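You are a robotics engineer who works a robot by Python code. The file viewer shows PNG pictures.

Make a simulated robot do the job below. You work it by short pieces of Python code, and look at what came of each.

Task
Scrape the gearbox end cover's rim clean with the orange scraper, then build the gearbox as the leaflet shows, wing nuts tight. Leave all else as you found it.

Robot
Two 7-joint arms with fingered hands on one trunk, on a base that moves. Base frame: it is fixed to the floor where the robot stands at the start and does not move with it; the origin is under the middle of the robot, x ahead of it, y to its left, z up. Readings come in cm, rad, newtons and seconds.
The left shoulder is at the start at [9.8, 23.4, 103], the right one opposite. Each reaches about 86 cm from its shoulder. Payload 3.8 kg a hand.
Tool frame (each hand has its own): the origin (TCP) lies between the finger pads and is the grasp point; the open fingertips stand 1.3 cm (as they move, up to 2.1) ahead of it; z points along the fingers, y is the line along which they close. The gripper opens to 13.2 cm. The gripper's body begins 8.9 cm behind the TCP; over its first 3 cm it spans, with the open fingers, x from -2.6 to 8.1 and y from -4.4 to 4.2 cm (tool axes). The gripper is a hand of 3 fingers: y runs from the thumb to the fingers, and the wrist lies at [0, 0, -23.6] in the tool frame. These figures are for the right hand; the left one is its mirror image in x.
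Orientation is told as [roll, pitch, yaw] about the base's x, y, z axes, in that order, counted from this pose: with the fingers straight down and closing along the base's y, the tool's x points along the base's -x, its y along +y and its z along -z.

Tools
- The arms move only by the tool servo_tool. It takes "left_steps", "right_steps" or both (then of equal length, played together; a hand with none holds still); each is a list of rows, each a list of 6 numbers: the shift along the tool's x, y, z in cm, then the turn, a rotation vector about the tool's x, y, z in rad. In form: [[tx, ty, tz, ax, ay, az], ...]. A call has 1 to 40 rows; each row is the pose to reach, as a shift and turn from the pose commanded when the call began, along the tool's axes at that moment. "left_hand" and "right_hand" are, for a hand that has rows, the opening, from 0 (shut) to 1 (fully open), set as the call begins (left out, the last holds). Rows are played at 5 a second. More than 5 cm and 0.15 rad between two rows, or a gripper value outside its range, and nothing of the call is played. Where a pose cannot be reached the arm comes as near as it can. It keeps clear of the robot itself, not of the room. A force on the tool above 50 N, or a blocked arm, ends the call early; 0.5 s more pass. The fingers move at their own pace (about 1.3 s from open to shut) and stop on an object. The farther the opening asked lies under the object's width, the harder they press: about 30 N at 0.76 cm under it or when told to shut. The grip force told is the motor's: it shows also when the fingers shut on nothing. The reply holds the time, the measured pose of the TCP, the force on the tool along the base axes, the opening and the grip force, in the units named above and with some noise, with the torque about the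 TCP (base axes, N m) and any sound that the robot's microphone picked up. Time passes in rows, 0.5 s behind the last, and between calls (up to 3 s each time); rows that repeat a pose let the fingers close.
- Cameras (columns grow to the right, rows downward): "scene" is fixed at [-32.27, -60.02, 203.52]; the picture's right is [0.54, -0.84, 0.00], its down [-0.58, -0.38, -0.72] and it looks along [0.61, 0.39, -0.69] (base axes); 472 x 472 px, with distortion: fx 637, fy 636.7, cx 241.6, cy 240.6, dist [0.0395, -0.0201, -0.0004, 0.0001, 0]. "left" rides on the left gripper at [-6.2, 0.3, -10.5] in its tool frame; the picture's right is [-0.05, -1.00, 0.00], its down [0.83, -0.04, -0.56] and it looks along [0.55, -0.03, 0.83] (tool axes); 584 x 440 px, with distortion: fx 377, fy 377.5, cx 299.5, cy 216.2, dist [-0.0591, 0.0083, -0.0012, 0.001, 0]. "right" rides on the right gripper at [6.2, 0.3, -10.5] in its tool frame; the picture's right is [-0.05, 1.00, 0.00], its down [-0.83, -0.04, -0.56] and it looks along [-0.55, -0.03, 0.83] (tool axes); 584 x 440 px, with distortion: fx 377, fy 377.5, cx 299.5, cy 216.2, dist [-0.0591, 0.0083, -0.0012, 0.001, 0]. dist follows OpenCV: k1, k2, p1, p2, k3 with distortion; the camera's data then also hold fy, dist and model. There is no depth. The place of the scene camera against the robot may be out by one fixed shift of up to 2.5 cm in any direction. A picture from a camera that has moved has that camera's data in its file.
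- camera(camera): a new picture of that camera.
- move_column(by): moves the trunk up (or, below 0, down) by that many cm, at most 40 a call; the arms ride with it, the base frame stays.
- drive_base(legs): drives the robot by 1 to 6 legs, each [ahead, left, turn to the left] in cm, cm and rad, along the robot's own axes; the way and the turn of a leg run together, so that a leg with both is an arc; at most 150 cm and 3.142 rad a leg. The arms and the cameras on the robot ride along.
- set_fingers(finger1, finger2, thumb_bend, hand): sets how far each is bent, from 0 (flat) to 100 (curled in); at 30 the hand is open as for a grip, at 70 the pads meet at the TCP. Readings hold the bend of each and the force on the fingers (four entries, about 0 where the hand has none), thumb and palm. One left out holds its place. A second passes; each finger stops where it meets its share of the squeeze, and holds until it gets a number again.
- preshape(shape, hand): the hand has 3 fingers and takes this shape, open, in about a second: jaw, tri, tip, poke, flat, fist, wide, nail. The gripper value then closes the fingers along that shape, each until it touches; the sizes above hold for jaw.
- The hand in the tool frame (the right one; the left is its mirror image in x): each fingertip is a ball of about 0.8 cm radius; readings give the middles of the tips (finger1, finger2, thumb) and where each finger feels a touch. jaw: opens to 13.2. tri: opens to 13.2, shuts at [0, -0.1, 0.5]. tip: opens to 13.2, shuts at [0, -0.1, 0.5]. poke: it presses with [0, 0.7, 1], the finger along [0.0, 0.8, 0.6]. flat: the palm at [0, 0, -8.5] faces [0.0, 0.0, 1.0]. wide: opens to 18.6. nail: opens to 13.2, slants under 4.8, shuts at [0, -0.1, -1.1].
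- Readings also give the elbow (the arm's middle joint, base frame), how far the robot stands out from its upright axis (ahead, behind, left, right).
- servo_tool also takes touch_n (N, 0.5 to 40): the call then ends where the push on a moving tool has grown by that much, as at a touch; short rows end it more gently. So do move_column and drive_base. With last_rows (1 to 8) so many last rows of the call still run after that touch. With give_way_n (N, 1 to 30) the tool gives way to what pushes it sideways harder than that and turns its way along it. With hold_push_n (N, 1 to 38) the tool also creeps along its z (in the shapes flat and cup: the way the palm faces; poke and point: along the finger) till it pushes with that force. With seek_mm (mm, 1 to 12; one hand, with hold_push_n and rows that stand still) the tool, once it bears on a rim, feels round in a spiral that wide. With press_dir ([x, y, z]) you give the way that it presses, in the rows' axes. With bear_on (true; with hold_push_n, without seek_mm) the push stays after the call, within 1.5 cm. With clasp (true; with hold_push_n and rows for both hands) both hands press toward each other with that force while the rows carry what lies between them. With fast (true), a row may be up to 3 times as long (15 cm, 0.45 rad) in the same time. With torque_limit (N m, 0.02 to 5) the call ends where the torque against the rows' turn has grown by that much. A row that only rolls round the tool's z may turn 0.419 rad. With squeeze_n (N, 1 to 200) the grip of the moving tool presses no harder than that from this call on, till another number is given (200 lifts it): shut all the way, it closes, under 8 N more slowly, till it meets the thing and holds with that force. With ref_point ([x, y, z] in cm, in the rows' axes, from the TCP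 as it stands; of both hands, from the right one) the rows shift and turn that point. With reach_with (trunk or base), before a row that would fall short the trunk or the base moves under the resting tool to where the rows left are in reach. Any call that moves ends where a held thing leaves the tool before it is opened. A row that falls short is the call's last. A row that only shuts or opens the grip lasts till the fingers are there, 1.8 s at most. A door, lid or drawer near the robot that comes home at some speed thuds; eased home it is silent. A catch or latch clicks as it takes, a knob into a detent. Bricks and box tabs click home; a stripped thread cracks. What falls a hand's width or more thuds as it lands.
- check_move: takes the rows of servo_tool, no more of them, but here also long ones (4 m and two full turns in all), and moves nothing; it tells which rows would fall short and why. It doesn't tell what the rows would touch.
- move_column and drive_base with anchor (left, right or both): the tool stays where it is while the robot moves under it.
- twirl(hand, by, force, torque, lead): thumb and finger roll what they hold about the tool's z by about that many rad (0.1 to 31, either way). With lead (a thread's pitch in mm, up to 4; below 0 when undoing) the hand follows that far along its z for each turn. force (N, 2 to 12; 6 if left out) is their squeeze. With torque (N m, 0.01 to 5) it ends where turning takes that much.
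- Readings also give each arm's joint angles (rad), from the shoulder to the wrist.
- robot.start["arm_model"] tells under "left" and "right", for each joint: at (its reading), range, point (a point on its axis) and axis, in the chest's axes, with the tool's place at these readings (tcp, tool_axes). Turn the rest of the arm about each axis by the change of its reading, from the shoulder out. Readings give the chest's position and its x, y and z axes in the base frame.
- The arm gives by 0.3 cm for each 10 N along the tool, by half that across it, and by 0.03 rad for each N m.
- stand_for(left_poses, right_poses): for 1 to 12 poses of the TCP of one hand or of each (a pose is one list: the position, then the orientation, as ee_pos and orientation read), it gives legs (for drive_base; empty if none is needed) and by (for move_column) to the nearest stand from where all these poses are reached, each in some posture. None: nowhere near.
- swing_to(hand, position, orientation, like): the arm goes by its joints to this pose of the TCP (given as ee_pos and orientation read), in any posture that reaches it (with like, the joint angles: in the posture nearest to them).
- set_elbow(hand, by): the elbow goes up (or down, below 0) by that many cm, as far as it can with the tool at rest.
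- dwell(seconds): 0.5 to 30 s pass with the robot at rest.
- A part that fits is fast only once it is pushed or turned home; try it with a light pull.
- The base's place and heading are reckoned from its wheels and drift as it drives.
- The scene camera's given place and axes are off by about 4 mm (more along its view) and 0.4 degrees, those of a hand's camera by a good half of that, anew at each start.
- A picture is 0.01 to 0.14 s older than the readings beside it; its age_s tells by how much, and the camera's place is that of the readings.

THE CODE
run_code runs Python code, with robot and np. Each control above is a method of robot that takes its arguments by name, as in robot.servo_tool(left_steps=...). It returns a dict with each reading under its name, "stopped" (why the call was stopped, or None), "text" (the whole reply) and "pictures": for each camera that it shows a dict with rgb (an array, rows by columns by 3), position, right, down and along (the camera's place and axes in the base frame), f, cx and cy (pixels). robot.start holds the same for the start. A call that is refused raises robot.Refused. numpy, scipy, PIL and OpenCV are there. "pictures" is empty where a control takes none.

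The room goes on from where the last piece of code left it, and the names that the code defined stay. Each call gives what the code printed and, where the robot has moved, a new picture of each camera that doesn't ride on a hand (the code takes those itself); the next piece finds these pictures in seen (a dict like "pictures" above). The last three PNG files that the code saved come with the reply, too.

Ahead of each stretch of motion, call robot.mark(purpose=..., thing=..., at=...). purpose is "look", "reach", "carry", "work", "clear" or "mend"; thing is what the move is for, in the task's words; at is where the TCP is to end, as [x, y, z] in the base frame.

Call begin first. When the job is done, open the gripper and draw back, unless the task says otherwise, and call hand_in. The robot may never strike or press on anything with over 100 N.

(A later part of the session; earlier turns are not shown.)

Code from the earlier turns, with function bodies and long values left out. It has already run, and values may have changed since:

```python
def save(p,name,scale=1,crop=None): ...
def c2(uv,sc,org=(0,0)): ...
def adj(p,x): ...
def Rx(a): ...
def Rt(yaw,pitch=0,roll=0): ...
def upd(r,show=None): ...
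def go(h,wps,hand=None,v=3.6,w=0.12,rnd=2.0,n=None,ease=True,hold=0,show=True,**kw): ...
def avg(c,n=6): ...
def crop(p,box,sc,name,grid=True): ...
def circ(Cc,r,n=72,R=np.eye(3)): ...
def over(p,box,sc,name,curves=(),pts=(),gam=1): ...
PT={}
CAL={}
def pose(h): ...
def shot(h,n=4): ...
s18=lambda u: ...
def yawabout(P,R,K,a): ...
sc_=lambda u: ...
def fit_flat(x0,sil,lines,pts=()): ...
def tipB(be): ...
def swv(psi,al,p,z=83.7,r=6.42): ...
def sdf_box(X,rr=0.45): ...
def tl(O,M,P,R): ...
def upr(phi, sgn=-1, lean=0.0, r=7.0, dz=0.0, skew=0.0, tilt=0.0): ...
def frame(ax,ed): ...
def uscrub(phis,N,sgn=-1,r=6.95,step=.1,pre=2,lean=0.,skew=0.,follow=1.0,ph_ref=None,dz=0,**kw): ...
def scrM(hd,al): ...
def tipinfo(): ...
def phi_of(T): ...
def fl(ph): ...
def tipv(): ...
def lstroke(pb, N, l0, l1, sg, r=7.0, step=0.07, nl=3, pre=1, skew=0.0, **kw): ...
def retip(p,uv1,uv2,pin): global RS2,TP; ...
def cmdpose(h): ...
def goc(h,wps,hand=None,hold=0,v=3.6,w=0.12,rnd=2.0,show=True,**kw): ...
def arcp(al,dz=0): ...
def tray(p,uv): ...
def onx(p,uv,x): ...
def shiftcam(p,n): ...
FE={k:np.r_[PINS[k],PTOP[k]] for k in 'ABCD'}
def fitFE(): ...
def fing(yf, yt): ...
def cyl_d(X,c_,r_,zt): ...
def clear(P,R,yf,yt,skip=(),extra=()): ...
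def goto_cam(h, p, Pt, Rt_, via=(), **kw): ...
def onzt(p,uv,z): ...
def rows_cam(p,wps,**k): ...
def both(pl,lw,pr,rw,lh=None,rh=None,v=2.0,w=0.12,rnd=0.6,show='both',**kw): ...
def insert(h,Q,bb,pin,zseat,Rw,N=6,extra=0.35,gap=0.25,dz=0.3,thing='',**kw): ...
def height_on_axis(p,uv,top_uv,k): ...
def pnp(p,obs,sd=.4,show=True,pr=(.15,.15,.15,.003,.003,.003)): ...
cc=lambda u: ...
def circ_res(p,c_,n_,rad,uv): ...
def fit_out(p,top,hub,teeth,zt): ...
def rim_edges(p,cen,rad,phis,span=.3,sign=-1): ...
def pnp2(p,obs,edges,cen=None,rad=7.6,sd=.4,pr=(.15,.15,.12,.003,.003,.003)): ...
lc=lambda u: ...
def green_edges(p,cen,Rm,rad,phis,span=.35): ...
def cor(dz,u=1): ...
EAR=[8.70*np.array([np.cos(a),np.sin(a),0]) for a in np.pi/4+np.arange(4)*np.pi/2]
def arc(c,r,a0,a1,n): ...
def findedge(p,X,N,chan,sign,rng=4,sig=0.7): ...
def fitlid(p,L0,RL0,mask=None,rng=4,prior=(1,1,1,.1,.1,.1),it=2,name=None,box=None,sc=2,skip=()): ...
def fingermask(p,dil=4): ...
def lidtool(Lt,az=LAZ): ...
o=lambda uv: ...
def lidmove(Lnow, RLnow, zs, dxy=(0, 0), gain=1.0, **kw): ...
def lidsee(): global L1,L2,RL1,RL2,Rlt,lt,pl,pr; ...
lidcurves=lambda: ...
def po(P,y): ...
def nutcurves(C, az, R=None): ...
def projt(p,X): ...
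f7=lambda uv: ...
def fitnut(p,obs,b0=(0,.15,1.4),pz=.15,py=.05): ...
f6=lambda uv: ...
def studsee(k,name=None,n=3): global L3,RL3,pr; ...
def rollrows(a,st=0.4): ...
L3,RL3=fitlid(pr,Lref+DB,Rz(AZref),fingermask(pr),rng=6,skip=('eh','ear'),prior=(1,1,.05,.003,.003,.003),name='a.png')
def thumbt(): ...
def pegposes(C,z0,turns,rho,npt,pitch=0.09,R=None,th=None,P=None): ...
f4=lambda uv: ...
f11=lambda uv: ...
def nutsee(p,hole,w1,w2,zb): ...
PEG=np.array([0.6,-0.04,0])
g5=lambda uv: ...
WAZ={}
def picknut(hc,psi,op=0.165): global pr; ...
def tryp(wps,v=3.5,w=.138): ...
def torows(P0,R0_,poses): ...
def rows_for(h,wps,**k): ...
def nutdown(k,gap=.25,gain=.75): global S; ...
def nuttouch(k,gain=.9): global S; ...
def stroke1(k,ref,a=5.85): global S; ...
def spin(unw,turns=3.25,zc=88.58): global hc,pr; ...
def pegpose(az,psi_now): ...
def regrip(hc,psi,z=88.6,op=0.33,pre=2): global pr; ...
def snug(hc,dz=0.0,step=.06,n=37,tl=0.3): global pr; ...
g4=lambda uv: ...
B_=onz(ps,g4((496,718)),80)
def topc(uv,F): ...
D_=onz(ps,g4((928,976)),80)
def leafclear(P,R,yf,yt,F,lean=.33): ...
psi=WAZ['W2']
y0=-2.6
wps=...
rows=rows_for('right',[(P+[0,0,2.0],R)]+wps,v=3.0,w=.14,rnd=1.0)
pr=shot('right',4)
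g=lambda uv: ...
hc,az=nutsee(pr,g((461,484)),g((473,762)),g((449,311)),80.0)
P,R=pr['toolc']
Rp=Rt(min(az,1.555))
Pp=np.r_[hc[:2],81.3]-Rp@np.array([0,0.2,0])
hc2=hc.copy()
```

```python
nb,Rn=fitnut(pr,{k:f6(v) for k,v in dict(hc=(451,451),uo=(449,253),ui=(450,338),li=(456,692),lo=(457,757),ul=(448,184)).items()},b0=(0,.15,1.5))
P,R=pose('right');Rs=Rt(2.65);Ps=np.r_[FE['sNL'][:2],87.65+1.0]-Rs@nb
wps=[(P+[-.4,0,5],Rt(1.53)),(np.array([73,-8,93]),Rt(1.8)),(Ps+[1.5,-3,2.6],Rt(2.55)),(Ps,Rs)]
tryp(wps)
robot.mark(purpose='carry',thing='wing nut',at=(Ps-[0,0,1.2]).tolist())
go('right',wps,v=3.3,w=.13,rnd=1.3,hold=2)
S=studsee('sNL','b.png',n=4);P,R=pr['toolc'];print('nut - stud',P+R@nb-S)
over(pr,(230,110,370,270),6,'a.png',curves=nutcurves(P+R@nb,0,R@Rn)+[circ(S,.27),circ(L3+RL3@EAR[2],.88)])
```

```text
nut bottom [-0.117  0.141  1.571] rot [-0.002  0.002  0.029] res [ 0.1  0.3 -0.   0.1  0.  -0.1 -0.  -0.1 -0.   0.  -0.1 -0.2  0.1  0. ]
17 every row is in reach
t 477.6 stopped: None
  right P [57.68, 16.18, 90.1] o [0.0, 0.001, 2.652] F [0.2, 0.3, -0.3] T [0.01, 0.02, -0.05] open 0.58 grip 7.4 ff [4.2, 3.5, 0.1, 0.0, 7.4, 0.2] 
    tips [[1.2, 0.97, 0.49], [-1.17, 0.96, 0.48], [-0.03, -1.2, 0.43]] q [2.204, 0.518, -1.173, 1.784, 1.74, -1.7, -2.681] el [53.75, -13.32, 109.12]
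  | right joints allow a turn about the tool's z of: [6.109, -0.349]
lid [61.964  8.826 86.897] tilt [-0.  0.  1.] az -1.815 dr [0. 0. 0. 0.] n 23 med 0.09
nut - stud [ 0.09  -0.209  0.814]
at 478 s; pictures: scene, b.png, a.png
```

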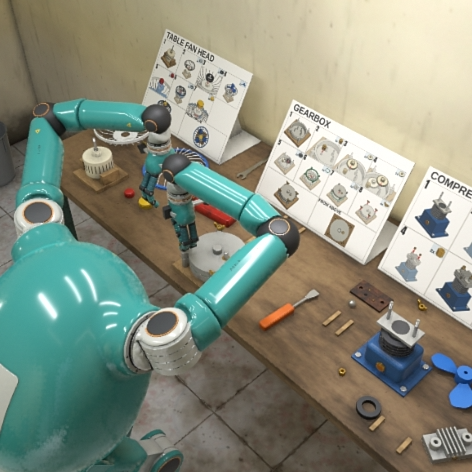

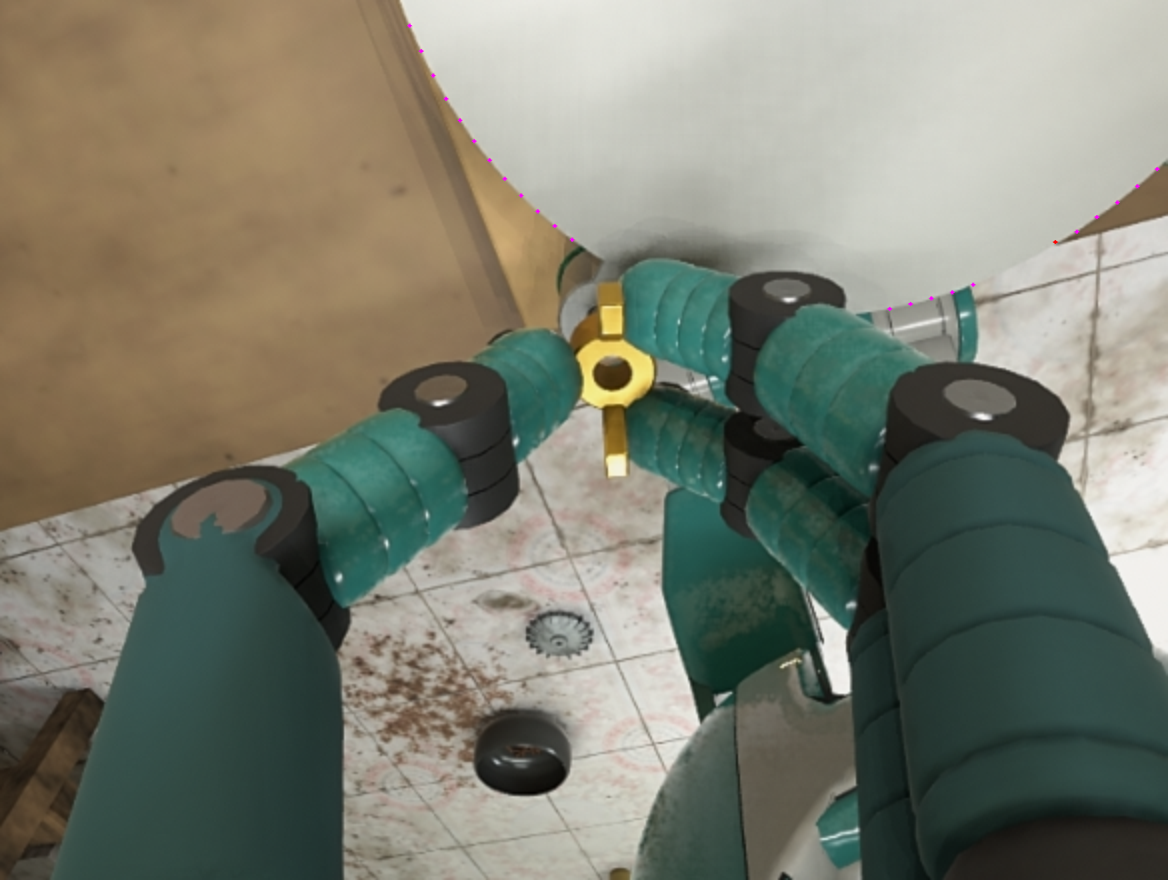

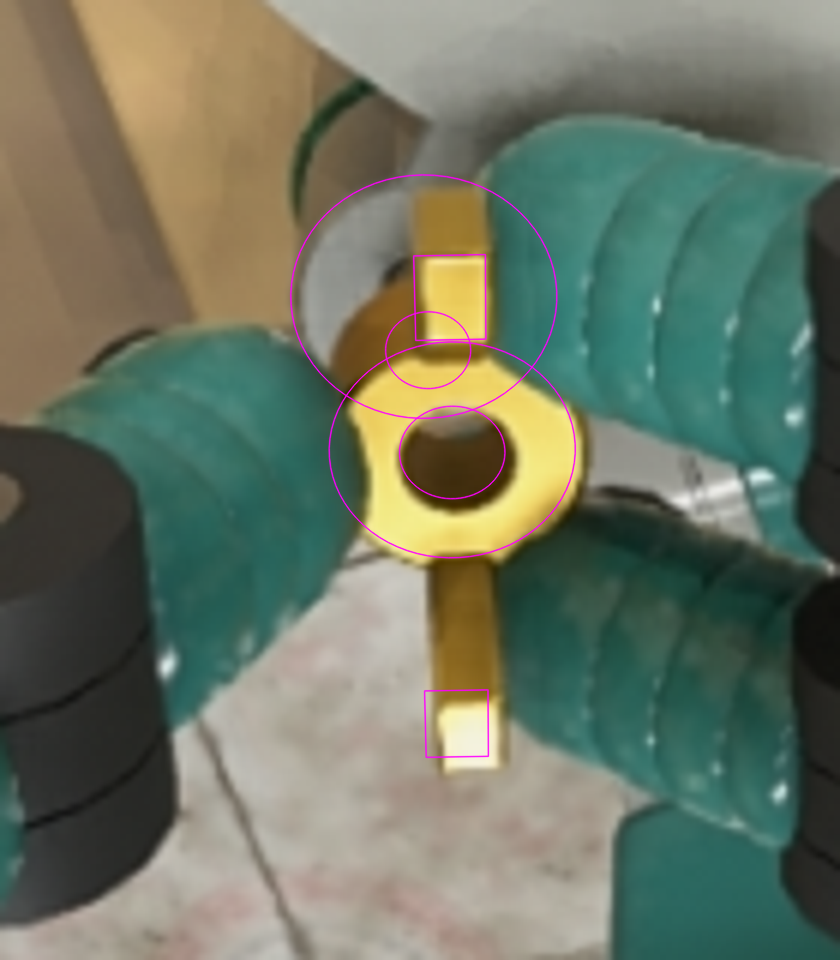

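```python
nb,Rn=fitnut(pr,{k:f6(v) for k,v in dict(hc=(458,459),uo=(455,259),ui=(457,345),li=(470,702),lo=(473,768),ul=(450,190),hb=(452,436)).items()},b0=(0,.15,1.45))
nutdown('sNL',gap=.25,gain=.7)
P,R=pr['toolc'];over(pr,(230,110,370,270),6,'a.png',curves=nutcurves(P+R@nb,0,R@Rn)+[circ(S,.27),circ(L3+RL3@EAR[2],.85)])
```

```text
nut bottom [-0.124  0.157  1.466] rot [ 0.025 -0.006  0.011] res [ 0.1  0.4  0.   0.1  0.2 -0.2 -0.  -0.1 -0.1 -0.  -0.2 -0.1  0.1 -0.1  0.  -0. ]
t 478.8 stopped: None
  right P [57.69, 16.25, 89.43] o [0.0, 0.001, 2.65] F [-0.5, -0.2, -0.4] T [0.05, 0.0, -0.05] open 0.58 grip 8.0 ff [4.3, 3.5, 0.0, 0.1, 7.4, 0.0] 
    tips [[1.2, 0.97, 0.49], [-1.17, 0.96, 0.48], [-0.03, -1.2, 0.43]] q [2.194, 0.515, -1.18, 1.789, 1.728, -1.691, -2.677] el [53.93, -13.08, 109.07]
  | right joints allow a turn about the tool's z of: [6.109, -0.349]
lid [61.977  8.827 86.94 ] tilt [-0.  0.  1.] az -1.815 dr [0. 0. 0. 0.] n 20 med 0.06
nut - stud [ 0.036 -0.109  0.239]
at 479 s; pictures: scene, a.png
```

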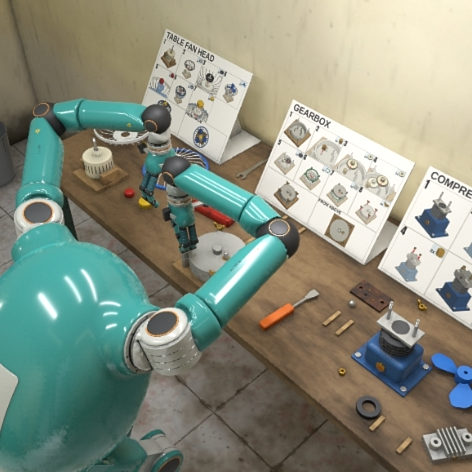

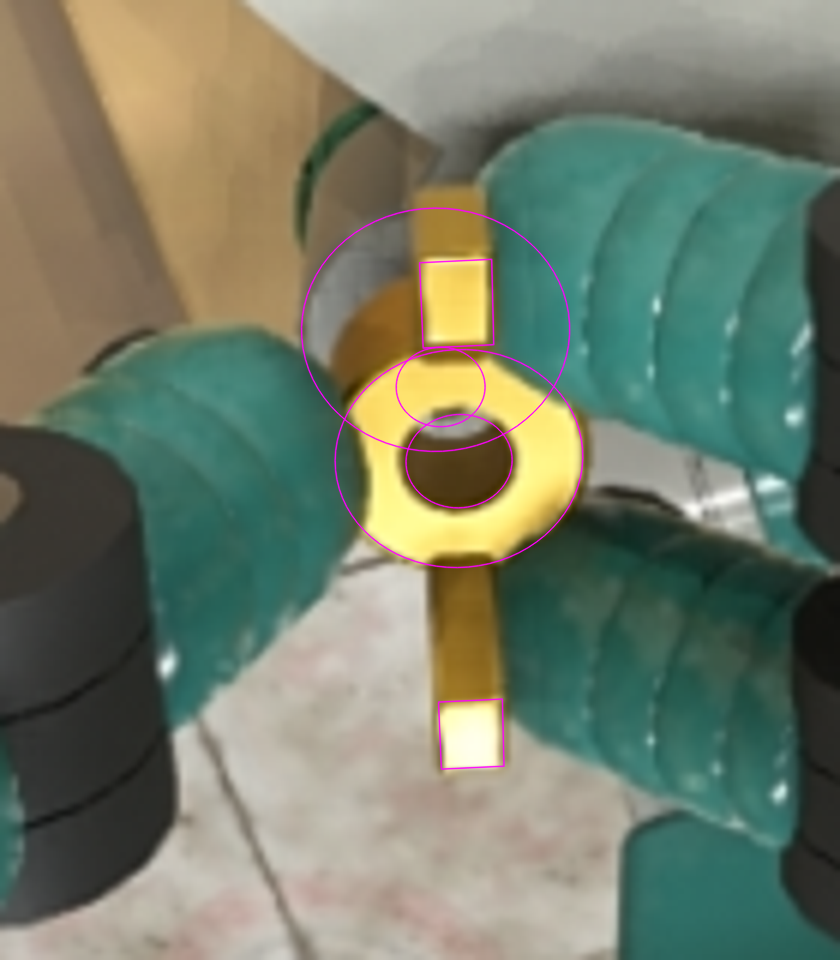

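```python
nuttouch('sNL',gain=.8)
```

```text
t 480.8 stopped: stopped in row 7 (right hand): the force on the tool changed by as much as was asked; the commanded pose now lies on the row's line, as far along as the tool got
  right P [57.53, 16.49, 88.79] o [0.0, 0.001, 2.65] F [0.1, -0.1, -1.1] T [0.0, 0.01, 0.03] open 0.59 grip 8.2 ff [4.3, 3.4, 0.1, 0.1, 7.6, 0.0] 
    tips [[1.2, 0.97, 0.49], [-1.17, 0.96, 0.48], [-0.03, -1.2, 0.43]] q [2.187, 0.51, -1.185, 1.792, 1.719, -1.686, -2.674] el [54.09, -13.11, 108.65]
  | right joints allow a turn about the tool's z of: [6.109, -0.349]
  | stopped in row 7 (right hand): the force on the tool changed by as much as was asked; the commanded pose now lies on the row's line, as far along as the tool got
lid [61.958  8.848 86.959] tilt [-0.  0.  1.] az -1.815 dr [0. 0. 0. 0.] n 16 med 0.08
nut - stud [-0.017  0.008 -0.237]
at 481 s; pictures: scene, a.png
```

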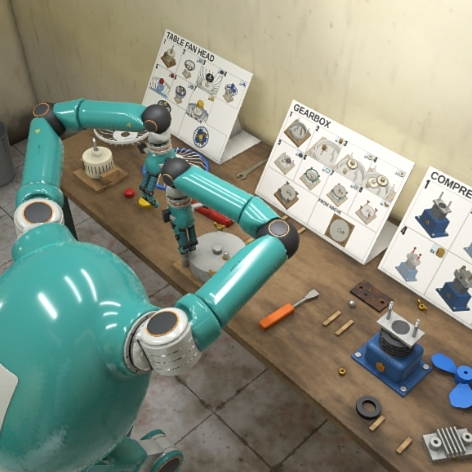

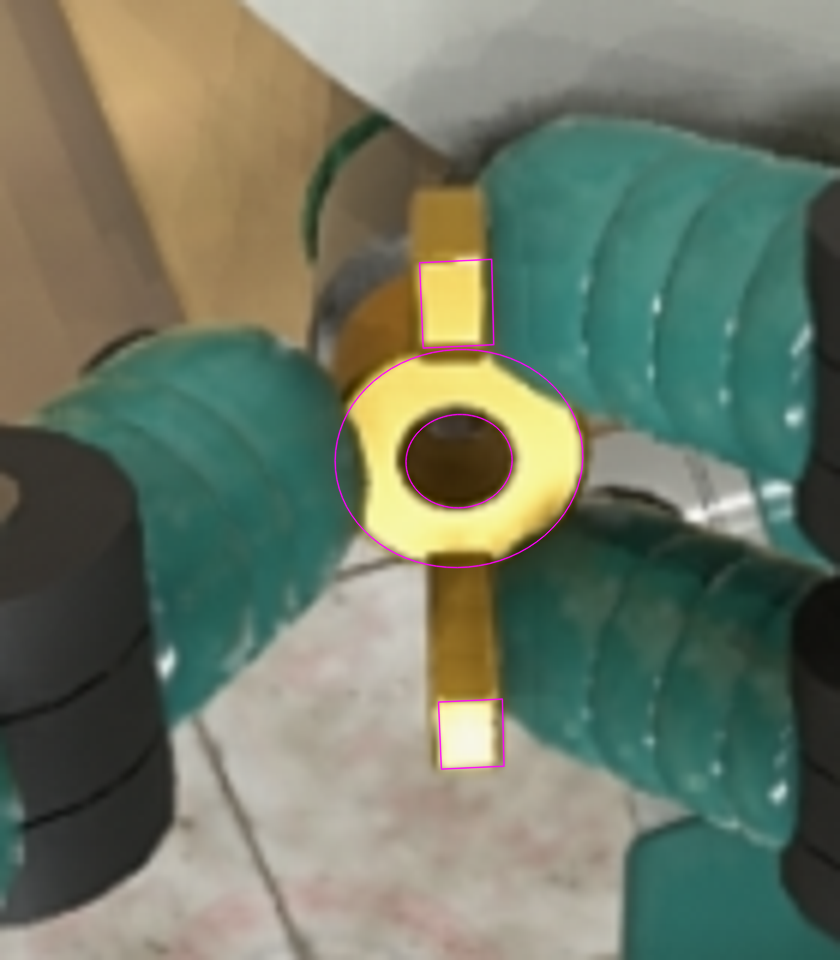

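```python
az_start=2.65-0.011
stroke1('sNL',[-0.1,0.15,0],a=5.62)
```

```text
t 484.7 stopped: None
  right P [57.67, 16.54, 88.74] o [0.003, 0.002, -2.976] F [3.2, 0.1, 1.8] T [-0.06, 0.0, 0.04] open 0.46 grip 8.3 ff [2.8, 6.1, 0.0, 0.0, 7.4, 0.1] 
    tips [[1.2, 0.85, 0.51], [-1.19, 1.24, 0.57], [0.04, -1.11, 0.44]] q [2.368, 0.559, -1.403, 1.794, 1.857, -1.482, 2.909] el [52.85, -12.57, 114.25]
  | right joints allow a turn about the tool's z of: [0.524, -5.934]
t 485.9 stopped: None
  right P [57.62, 16.61, 88.71] o [0.003, 0.0, -2.978] F [4.6, -0.1, -3.1] T [-0.02, -0.06, 0.05] open 0.45 grip 8.0 ff [2.4, 5.9, 0.0, 0.1, 7.1, 0.0] 
    tips [[1.2, 0.85, 0.51], [-1.19, 1.24, 0.57], [0.04, -1.11, 0.44]] q [2.368, 0.559, -1.403, 1.794, 1.859, -1.482, 2.911] el [52.7, -12.85, 114.22]
  | right joints allow a turn about the tool's z of: [0.524, -5.934]
lid [61.876  8.86  86.715] tilt [-0.  0.  1.] az -1.815 dr [-0.  0.  0.  0.] n 9 med 0.14
nut - stud [ 0.177  0.039 -0.223] TCP over lid 1.9513999914211695 1.9638761022615938
at 486 s; pictures: scene, b.png, a.png
```

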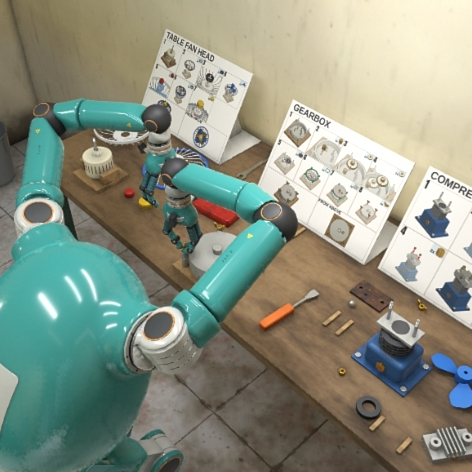

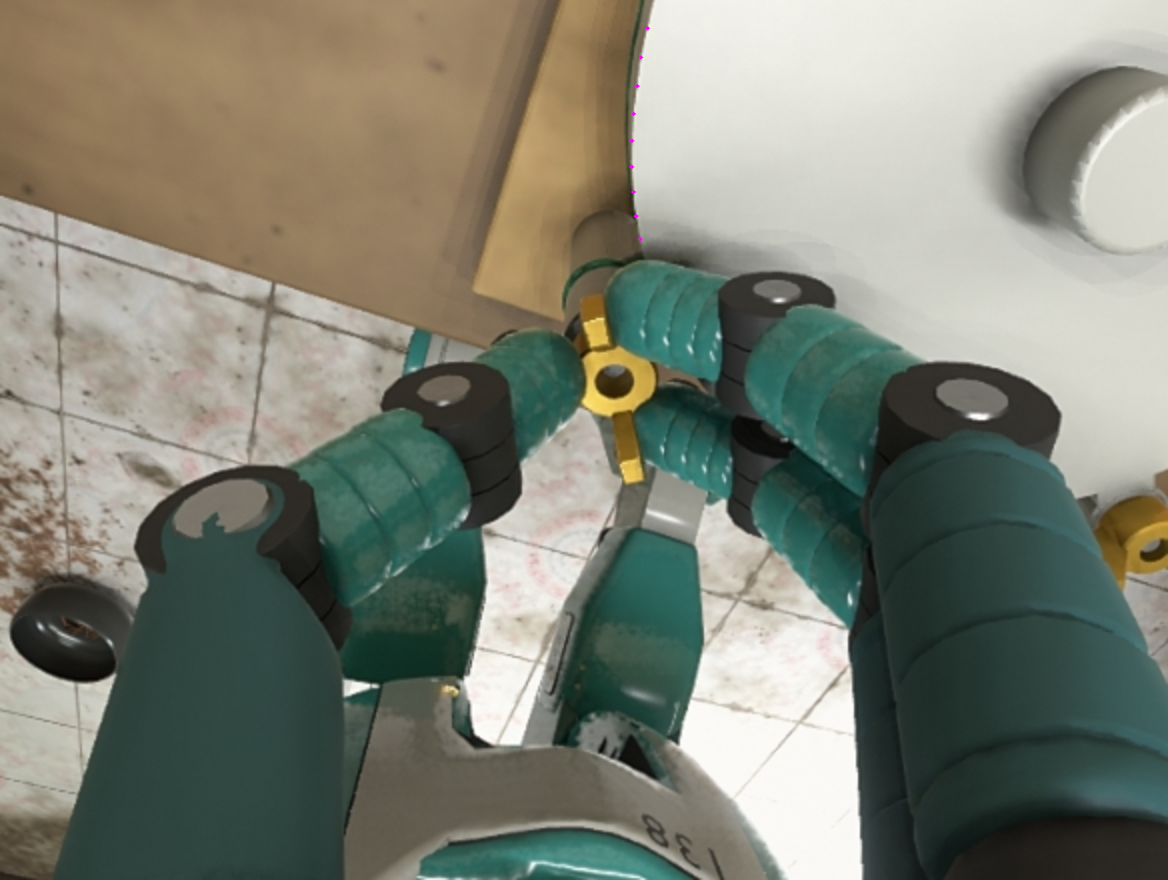

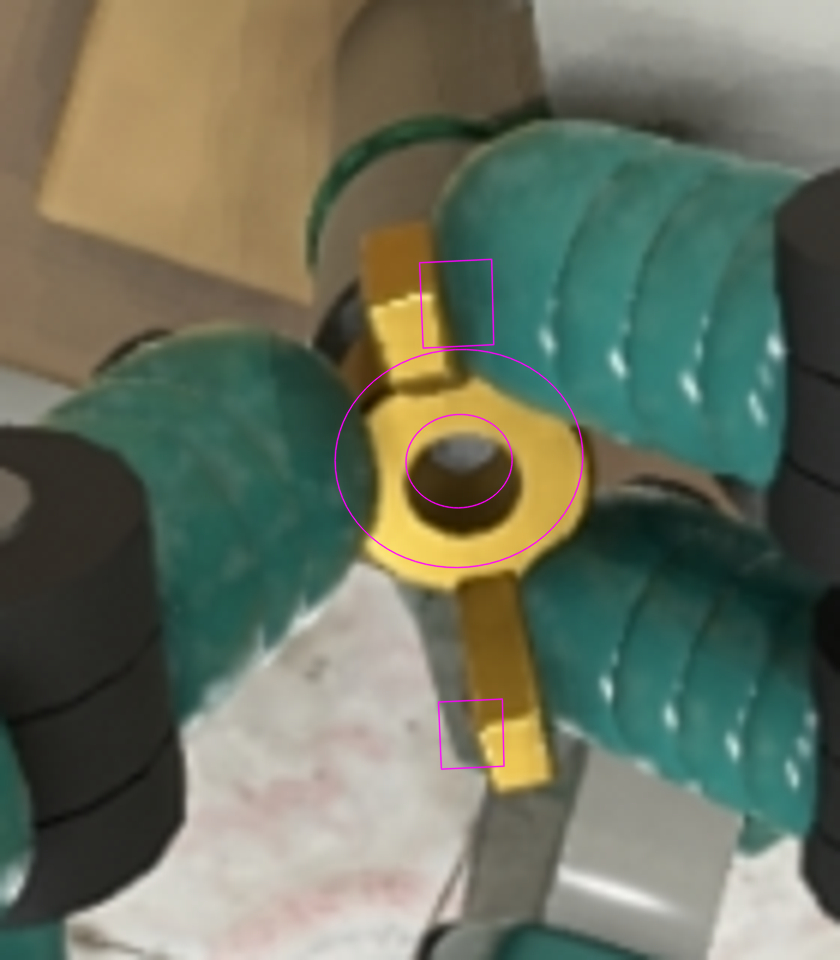

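```python
def spin2(hc,psi,zc=88.58,turns=2.94,zend=88.68):
    global pr
    P,R=pose('right');psi0=np.arctan2(-R[1,0],-R[0,0]);unw=(psi-psi0)%(2*np.pi)
    robot.mark(purpose='work',thing='wing nut',at=np.r_[hc[:2],zend].tolist())
    rr=rollrows(-unw);rows=[[0]*6]*2+[[0,0,-.1*i/len(rr),0,0,r_[5]] for i,r_ in enumerate(rr,1)]
    upd(robot.servo_tool(right_steps=rows,right_hand=0.32,squeeze_n=200),'right')
    P,R=pose('right');th=np.array([0,-3.08,.42]);C=hc+R@[0,.1,0]
    pp,a0=pegposes(C,zc,turns,1.74,11,pitch=0.11,R=R,P=P,th=th)
    T=pp[1][0]+R@th;pp[1]=(pp[1][0]+np.r_[(T-C)[:2]*.08,0],R)
    Pe=np.r_[hc[:2],zend]-R@PEG
    pp+=[(pp[-1][0]*.6+Pe*.4,R),(pp[-1][0]*.15+Pe*.85,R),(Pe,R),(Pe,R)]
    r=upd(robot.servo_tool(right_steps=torows(P,R,pp)),'right')
    pr=shot('right',3);crop(pr,(220,90,390,260),6,'a.png');print(pr['toolc'][0],Pe)
hc,az=nutsee(pr,f6((464,484)),f6((516,756)),f6((410,340)),87.33)
spin2(hc,-0.08)
```

```text
nut [57.483 16.282 88.18 ] az -2.805 span 2.672
t 490.4 stopped: None
  right P [57.37, 16.42, 89.14] o [-0.004, -0.003, -0.07] F [-0.8, -0.9, -0.2] T [0.0, 0.01, 0.0] open 4.1 grip 0.2 ff [0.0, 0.0, 0.1, 0.0, 0.0, 0.0] 
    tips [[1.23, 2.96, 0.47], [-1.18, 2.92, 0.6], [0.0, -3.05, 0.45]] q [2.203, 0.511, -1.192, 1.792, 1.731, -1.681, 0.052] el [54.01, -12.97, 109.2]
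  | right joints allow a turn about the tool's z of: [2.967, -2.967]
t 498.0 stopped: None
  right P [58.3, 16.4, 88.77] o [-0.002, -0.002, -0.076] F [0.5, -0.5, 0.3] T [0.01, -0.03, -0.02] open 4.18 grip 0.0 ff [0.0, 0.0, 0.1, 0.0, 0.0, 0.1] 
    tips [[1.23, 2.96, 0.47], [-1.18, 2.92, 0.6], [-0.03, -3.04, 0.37]] q [2.18, 0.508, -1.197, 1.766, 1.71, -1.677, 0.024] el [53.96, -13.12, 108.74]
  | right joints allow a turn about the tool's z of: [3.316, -2.967]
[58.284 16.316 88.759] [58.084 16.28  88.682]
at 498 s; pictures: scene, a.png
```

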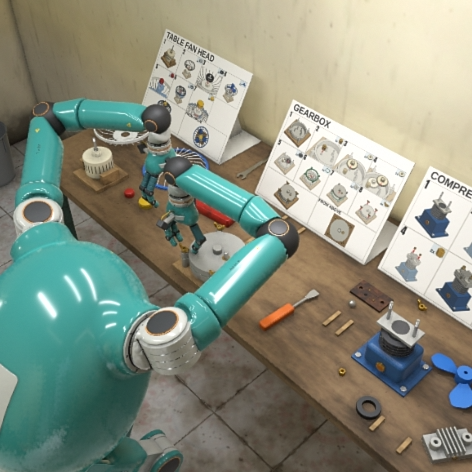

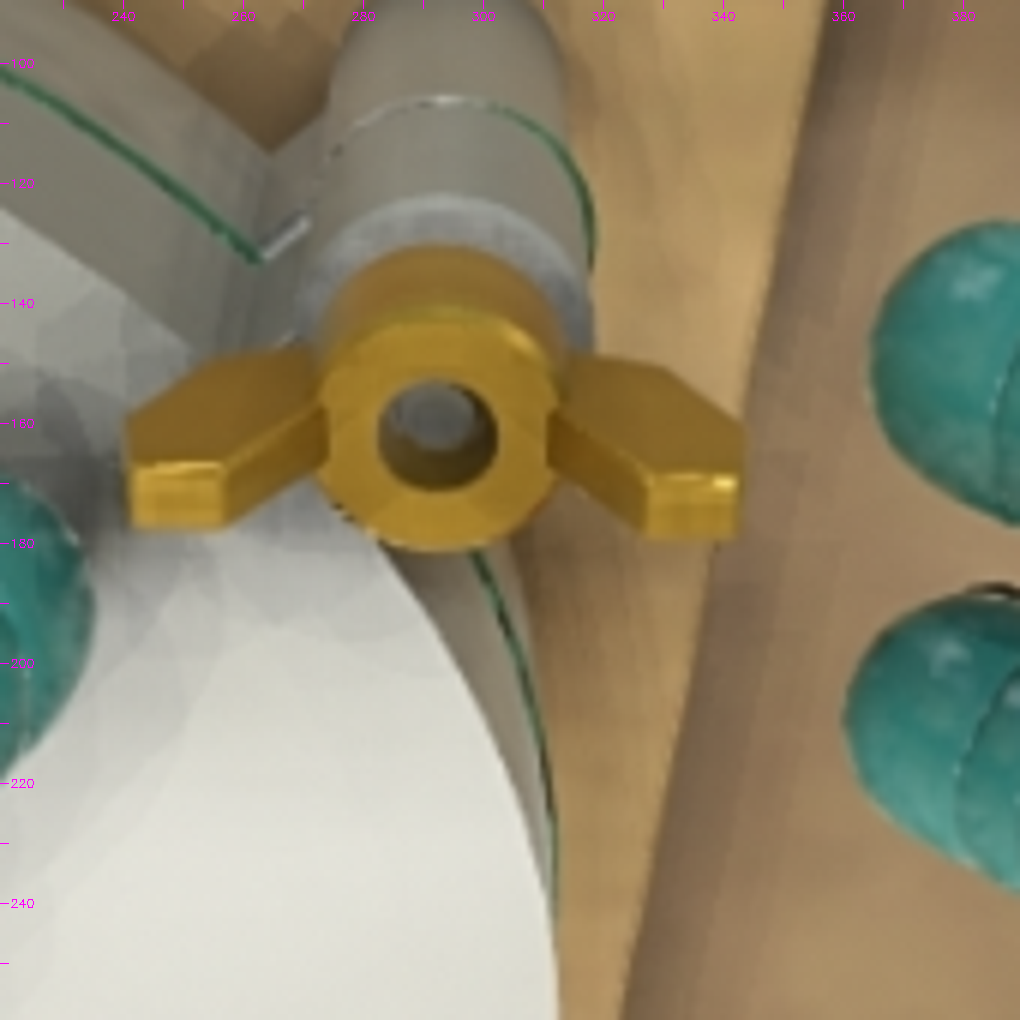

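```python
g=lambda uv:c2(uv,6,(220,90))
hc,az=nutsee(pr,g((438,436)),g((692,506)),g((177,495)),86.95+.13)
P,R=pr['toolc'];th=np.array([0,-3.05,.4]);C=hc+R@[0,.08,0]
aw=az-np.pi;a0=aw+0.78;turn=6.3;n=11
pp=[(np.r_[C[:2]+rho*np.array([np.cos(a),np.sin(a)]),z]-R@th,R) for a,rho,z in [(a0-.15,2.3,88.33),(a0,1.7,88.3)]+[(a0-turn*i/n,1.68,88.3-.1*i/n) for i in range(1,n+1)]]
Pe=np.r_[hc[:2],88.66]-R@PEG
pp+=[(pp[-1][0]*.5+Pe*.5,R),(Pe,R),(Pe,R)]
robot.mark(purpose='work',thing='wing nut',at=Pe.tolist())
r=upd(robot.servo_tool(right_steps=torows(P,R,pp),touch_n=8),'right')
pr=shot('right',3);crop(pr,(220,90,390,260),6,'a.png');print(pr['toolc'][0],Pe)
```

```text
nut [57.567 16.137 87.93 ] az 1.421 span 2.704
t 504.0 stopped: None
  right P [58.0, 16.2, 88.58] o [-0.002, -0.002, -0.076] F [0.3, -0.4, 0.3] T [0.01, 0.01, 0.03] open 4.21 grip 0.0 ff [0.0, 0.0, 0.1, 0.0, 0.0, 0.1] 
    tips [[1.23, 2.96, 0.47], [-1.18, 2.92, 0.6], [-0.02, -3.01, 0.4]] q [2.196, 0.522, -1.21, 1.785, 1.723, -1.665, 0.033] el [54.03, -13.47, 108.88]
  | right joints allow a turn about the tool's z of: [2.967, -2.967]
[57.964 16.197 88.617] [58.168 16.132 88.661]
at 504 s; pictures: scene, a.png
```

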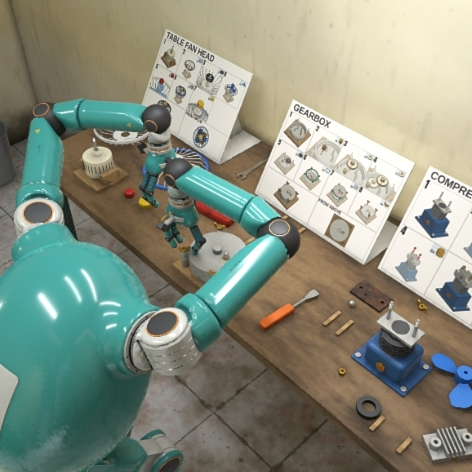

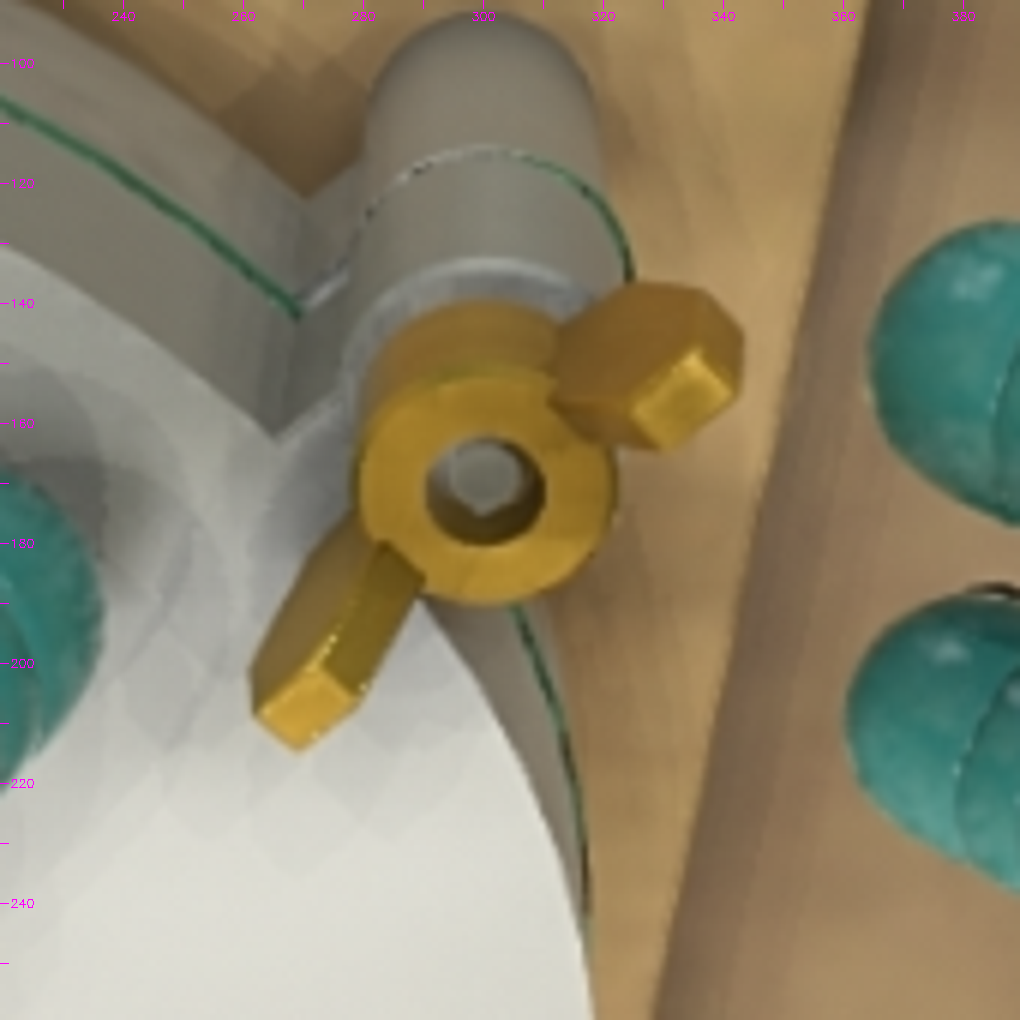

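```python
hc,az=nutsee(pr,g((485,491)),g((683,402)),g((307,711)),86.98)
psi=pegpose(az,1.0);print(psi)
regrip(hc,psi,z=88.6,op=0.27,pre=1)
```

```text
nut [57.595 16.236 87.83 ] az 2.198 span 2.731
1.0267841612886324
t 505.6 stopped: None
  right P [57.91, 16.63, 88.56] o [0.001, -0.001, 1.032] F [-0.1, -0.4, 0.0] T [-0.03, 0.02, -0.01] open 3.5 grip 0.1 ff [0.1, 0.0, 0.0, 0.0, 0.0, 0.0] 
    tips [[1.18, 2.58, 0.48], [-1.21, 2.44, 0.56], [0.0, -2.67, 0.48]] q [2.152, 0.487, -1.161, 1.77, 1.686, -1.712, -1.066] el [54.24, -12.51, 107.71]
  | right joints allow a turn about the tool's z of: [4.538, -1.92]
[57.982 16.714 88.602] [57.871 16.77  88.6  ]
at 506 s; pictures: scene, a.png
```

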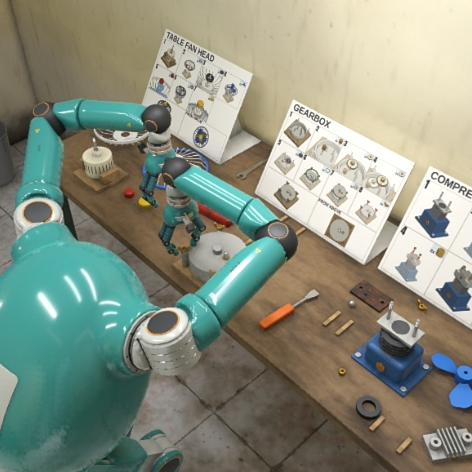

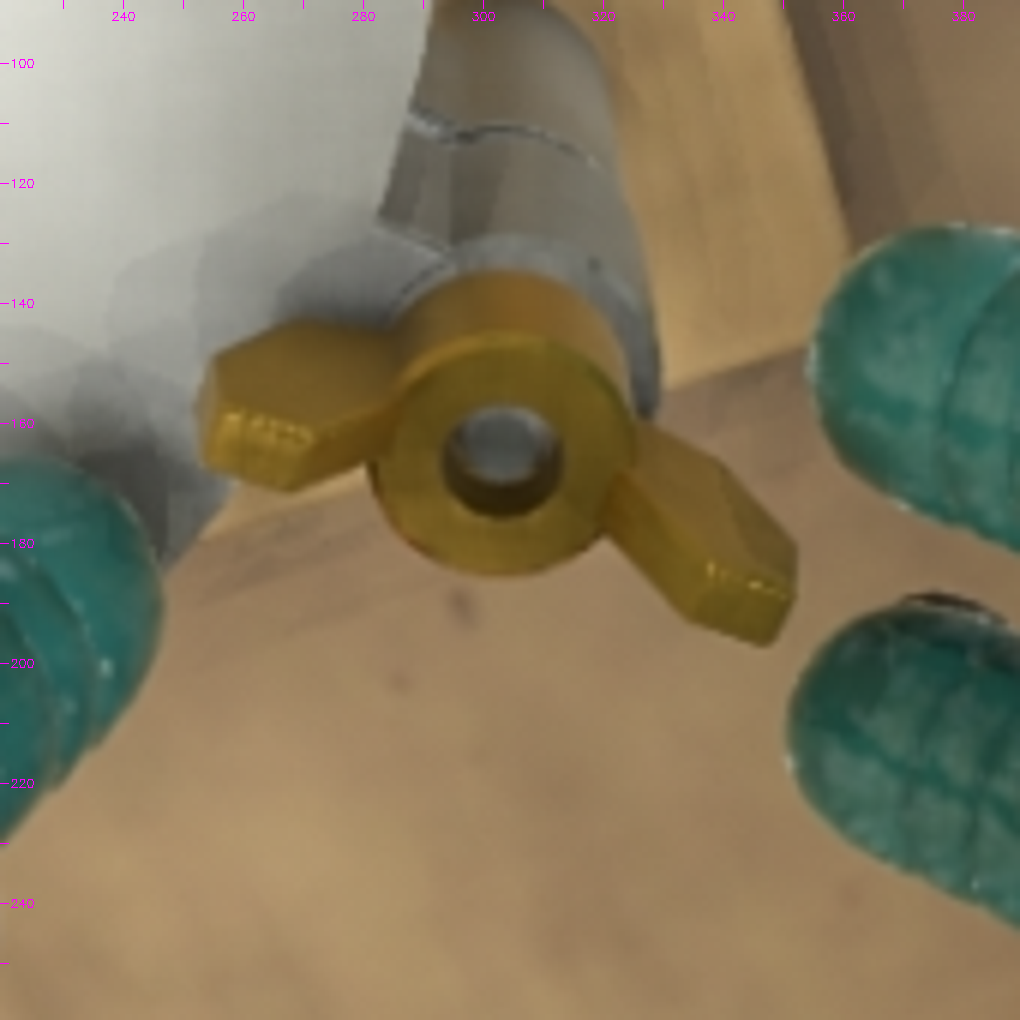

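```python
hc,az=nutsee(pr,g((503,461)),g((741,604)),g((260,450)),86.98)
def snug(hc,dz=0.0,step=.05,n=37,tl=0.38,op=0.1,rows_=None):
    global pr
    P,R=pr['toolc'];d=R.T@(hc-P)-PEG;d*=.8;d[2]=-dz;print(d)
    an=rows_ if rows_ is not None else [step*i for i in range(1,n+1)]
    rows=[list(d)+[0,0,0]]*2+[list(d)+[0,0,a] for a in an]
    robot.mark(purpose='work',thing='wing nut',at=P.tolist())
    r=upd(robot.servo_tool(right_steps=[[float(x) for x in r_] for r_ in rows],right_hand=op,ref_point=PEG.tolist(),torque_limit=tl),'right')
    pr=shot('right',3);crop(pr,(220,90,390,260),6,'a.png');print(pr['toolc'][0]);print([l for l in r['text'].split('\n') if 'sound' in l.lower() or 'hear' in l.lower() or 'micro' in l.lower()])
snug(hc)
```

```text
nut [57.59  16.298 87.83 ] az 2.205 span 2.696
[-0.032  0.129 -0.   ]
t 509.0 stopped: stopped in row 10 (right hand): the torque grew by the amount asked; the commanded pose is now the measured one
  right P [57.87, 16.68, 88.7] o [-0.004, 0.0, 0.676] F [-0.3, -0.1, -0.1] T [0.04, -0.02, 0.02] open 1.29 grip 1.5 ff [0.1, 0.0, 0.0, 0.0, 0.0, 0.0] 
    tips [[1.16, 1.32, 0.45], [-1.24, 1.31, 0.36], [0.03, -1.39, 0.43]] q [2.161, 0.489, -1.164, 1.772, 1.689, -1.712, -0.707] el [54.16, -12.66, 107.8]
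  | right joints allow a turn about the tool's z of: [4.189, -2.269]
  | stopped in row 10 (right hand): the torque grew by the amount asked; the commanded pose is now the measured one
[57.916 16.564 88.726]
[]
at 509 s; pictures: scene, a.png
```

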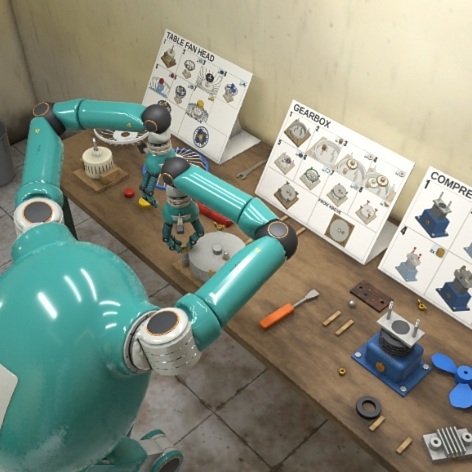

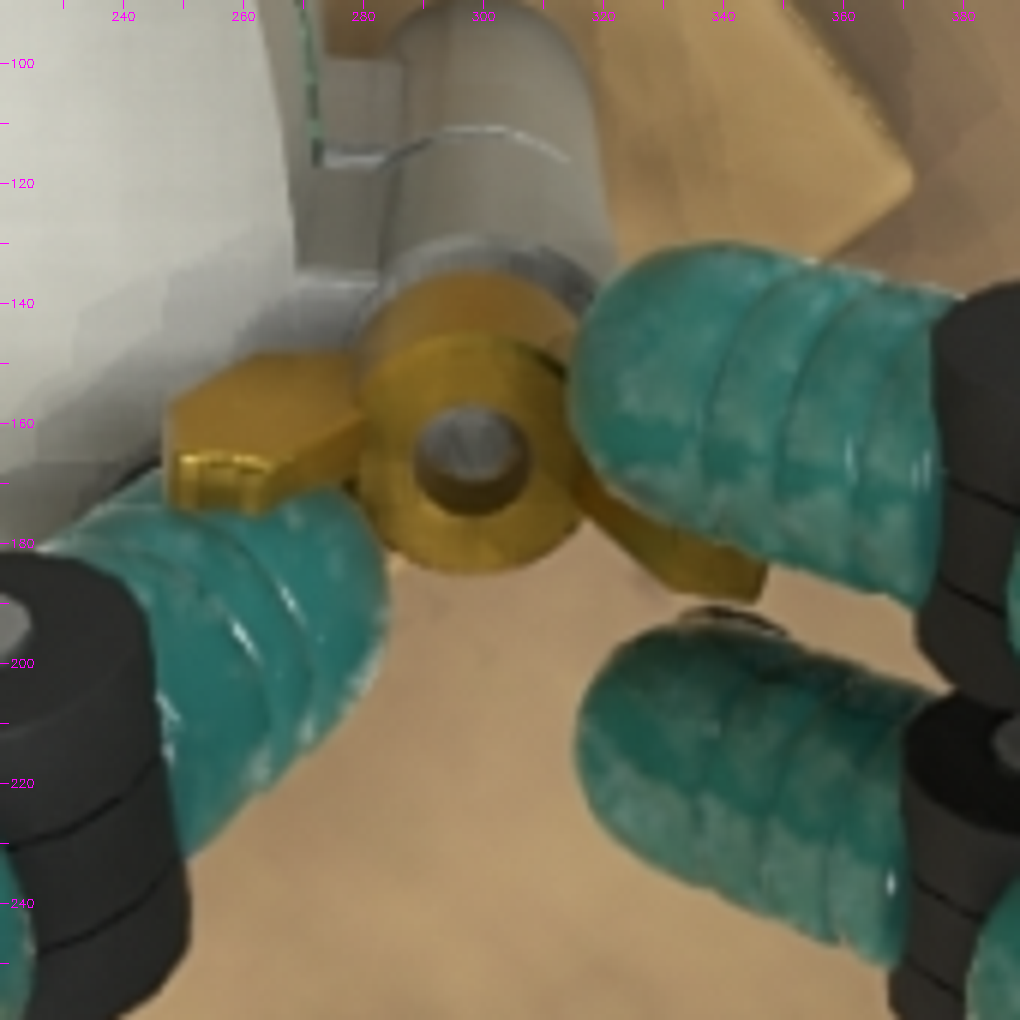

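```python
hc,az=nutsee(pr,g((472,459)),g((720,569)),g((219,486)),86.98)
rows=[[0,0,0.03,0,0,.03*i] for i in range(1,16)]
r=upd(robot.servo_tool(right_steps=rows,ref_point=PEG.tolist(),torque_limit=0.4),'right')
pr=shot('right',3);crop(pr,(220,90,390,260),6,'a.png');print(pr['toolc'][0])
ps=adj(avg('scene',4),CAL['scene']);save(ps,'s.png',2.5)
print(r['text'][-420:])
```

```text
nut [57.547 16.195 87.83 ] az 2.014 span 2.71
t 510.0 stopped: stopped in row 3 (right hand): the torque grew by the amount asked; the commanded pose is now the measured one
  right P [57.87, 16.67, 88.7] o [-0.003, -0.001, 0.632] F [-0.1, 0.3, 0.2] T [-0.05, -0.01, 0.08] open 1.43 grip 0.5 ff [0.0, 0.0, 0.1, 0.1, 0.0, 0.0] 
    tips [[1.21, 1.44, 0.51], [-1.15, 1.43, 0.49], [-0.02, -1.49, 0.4]] q [2.161, 0.489, -1.166, 1.772, 1.689, -1.712, -0.663] el [54.16, -12.66, 107.8]
  | right joints allow a turn about the tool's z of: [3.665, -2.269]
  | stopped in row 3 (right hand): the torque grew by the amount asked; the commanded pose is now the measured one
[57.901 16.586 88.747]
ints allow a turn about the tool's z of: [3.665, -2.269]
trunk travel left (down, up): [-33.8, 14.4]
robot x, y, heading: [18.19, 17.44, -0.23]
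stands out: [52.0, 28.0, 54.2, 30.2]
chest position: [22.93, 16.19, 103.85]
chest axes: [[0.843, -0.1969, -0.5005], [0.2275, 0.9738, 0.0], [0.4874, -0.1139, 0.8657]]
stopped in row 3 (right hand): the torque grew by the amount asked; the commanded pose is now the measured one
at 510 s; pictures: scene, a.png, s.png
```

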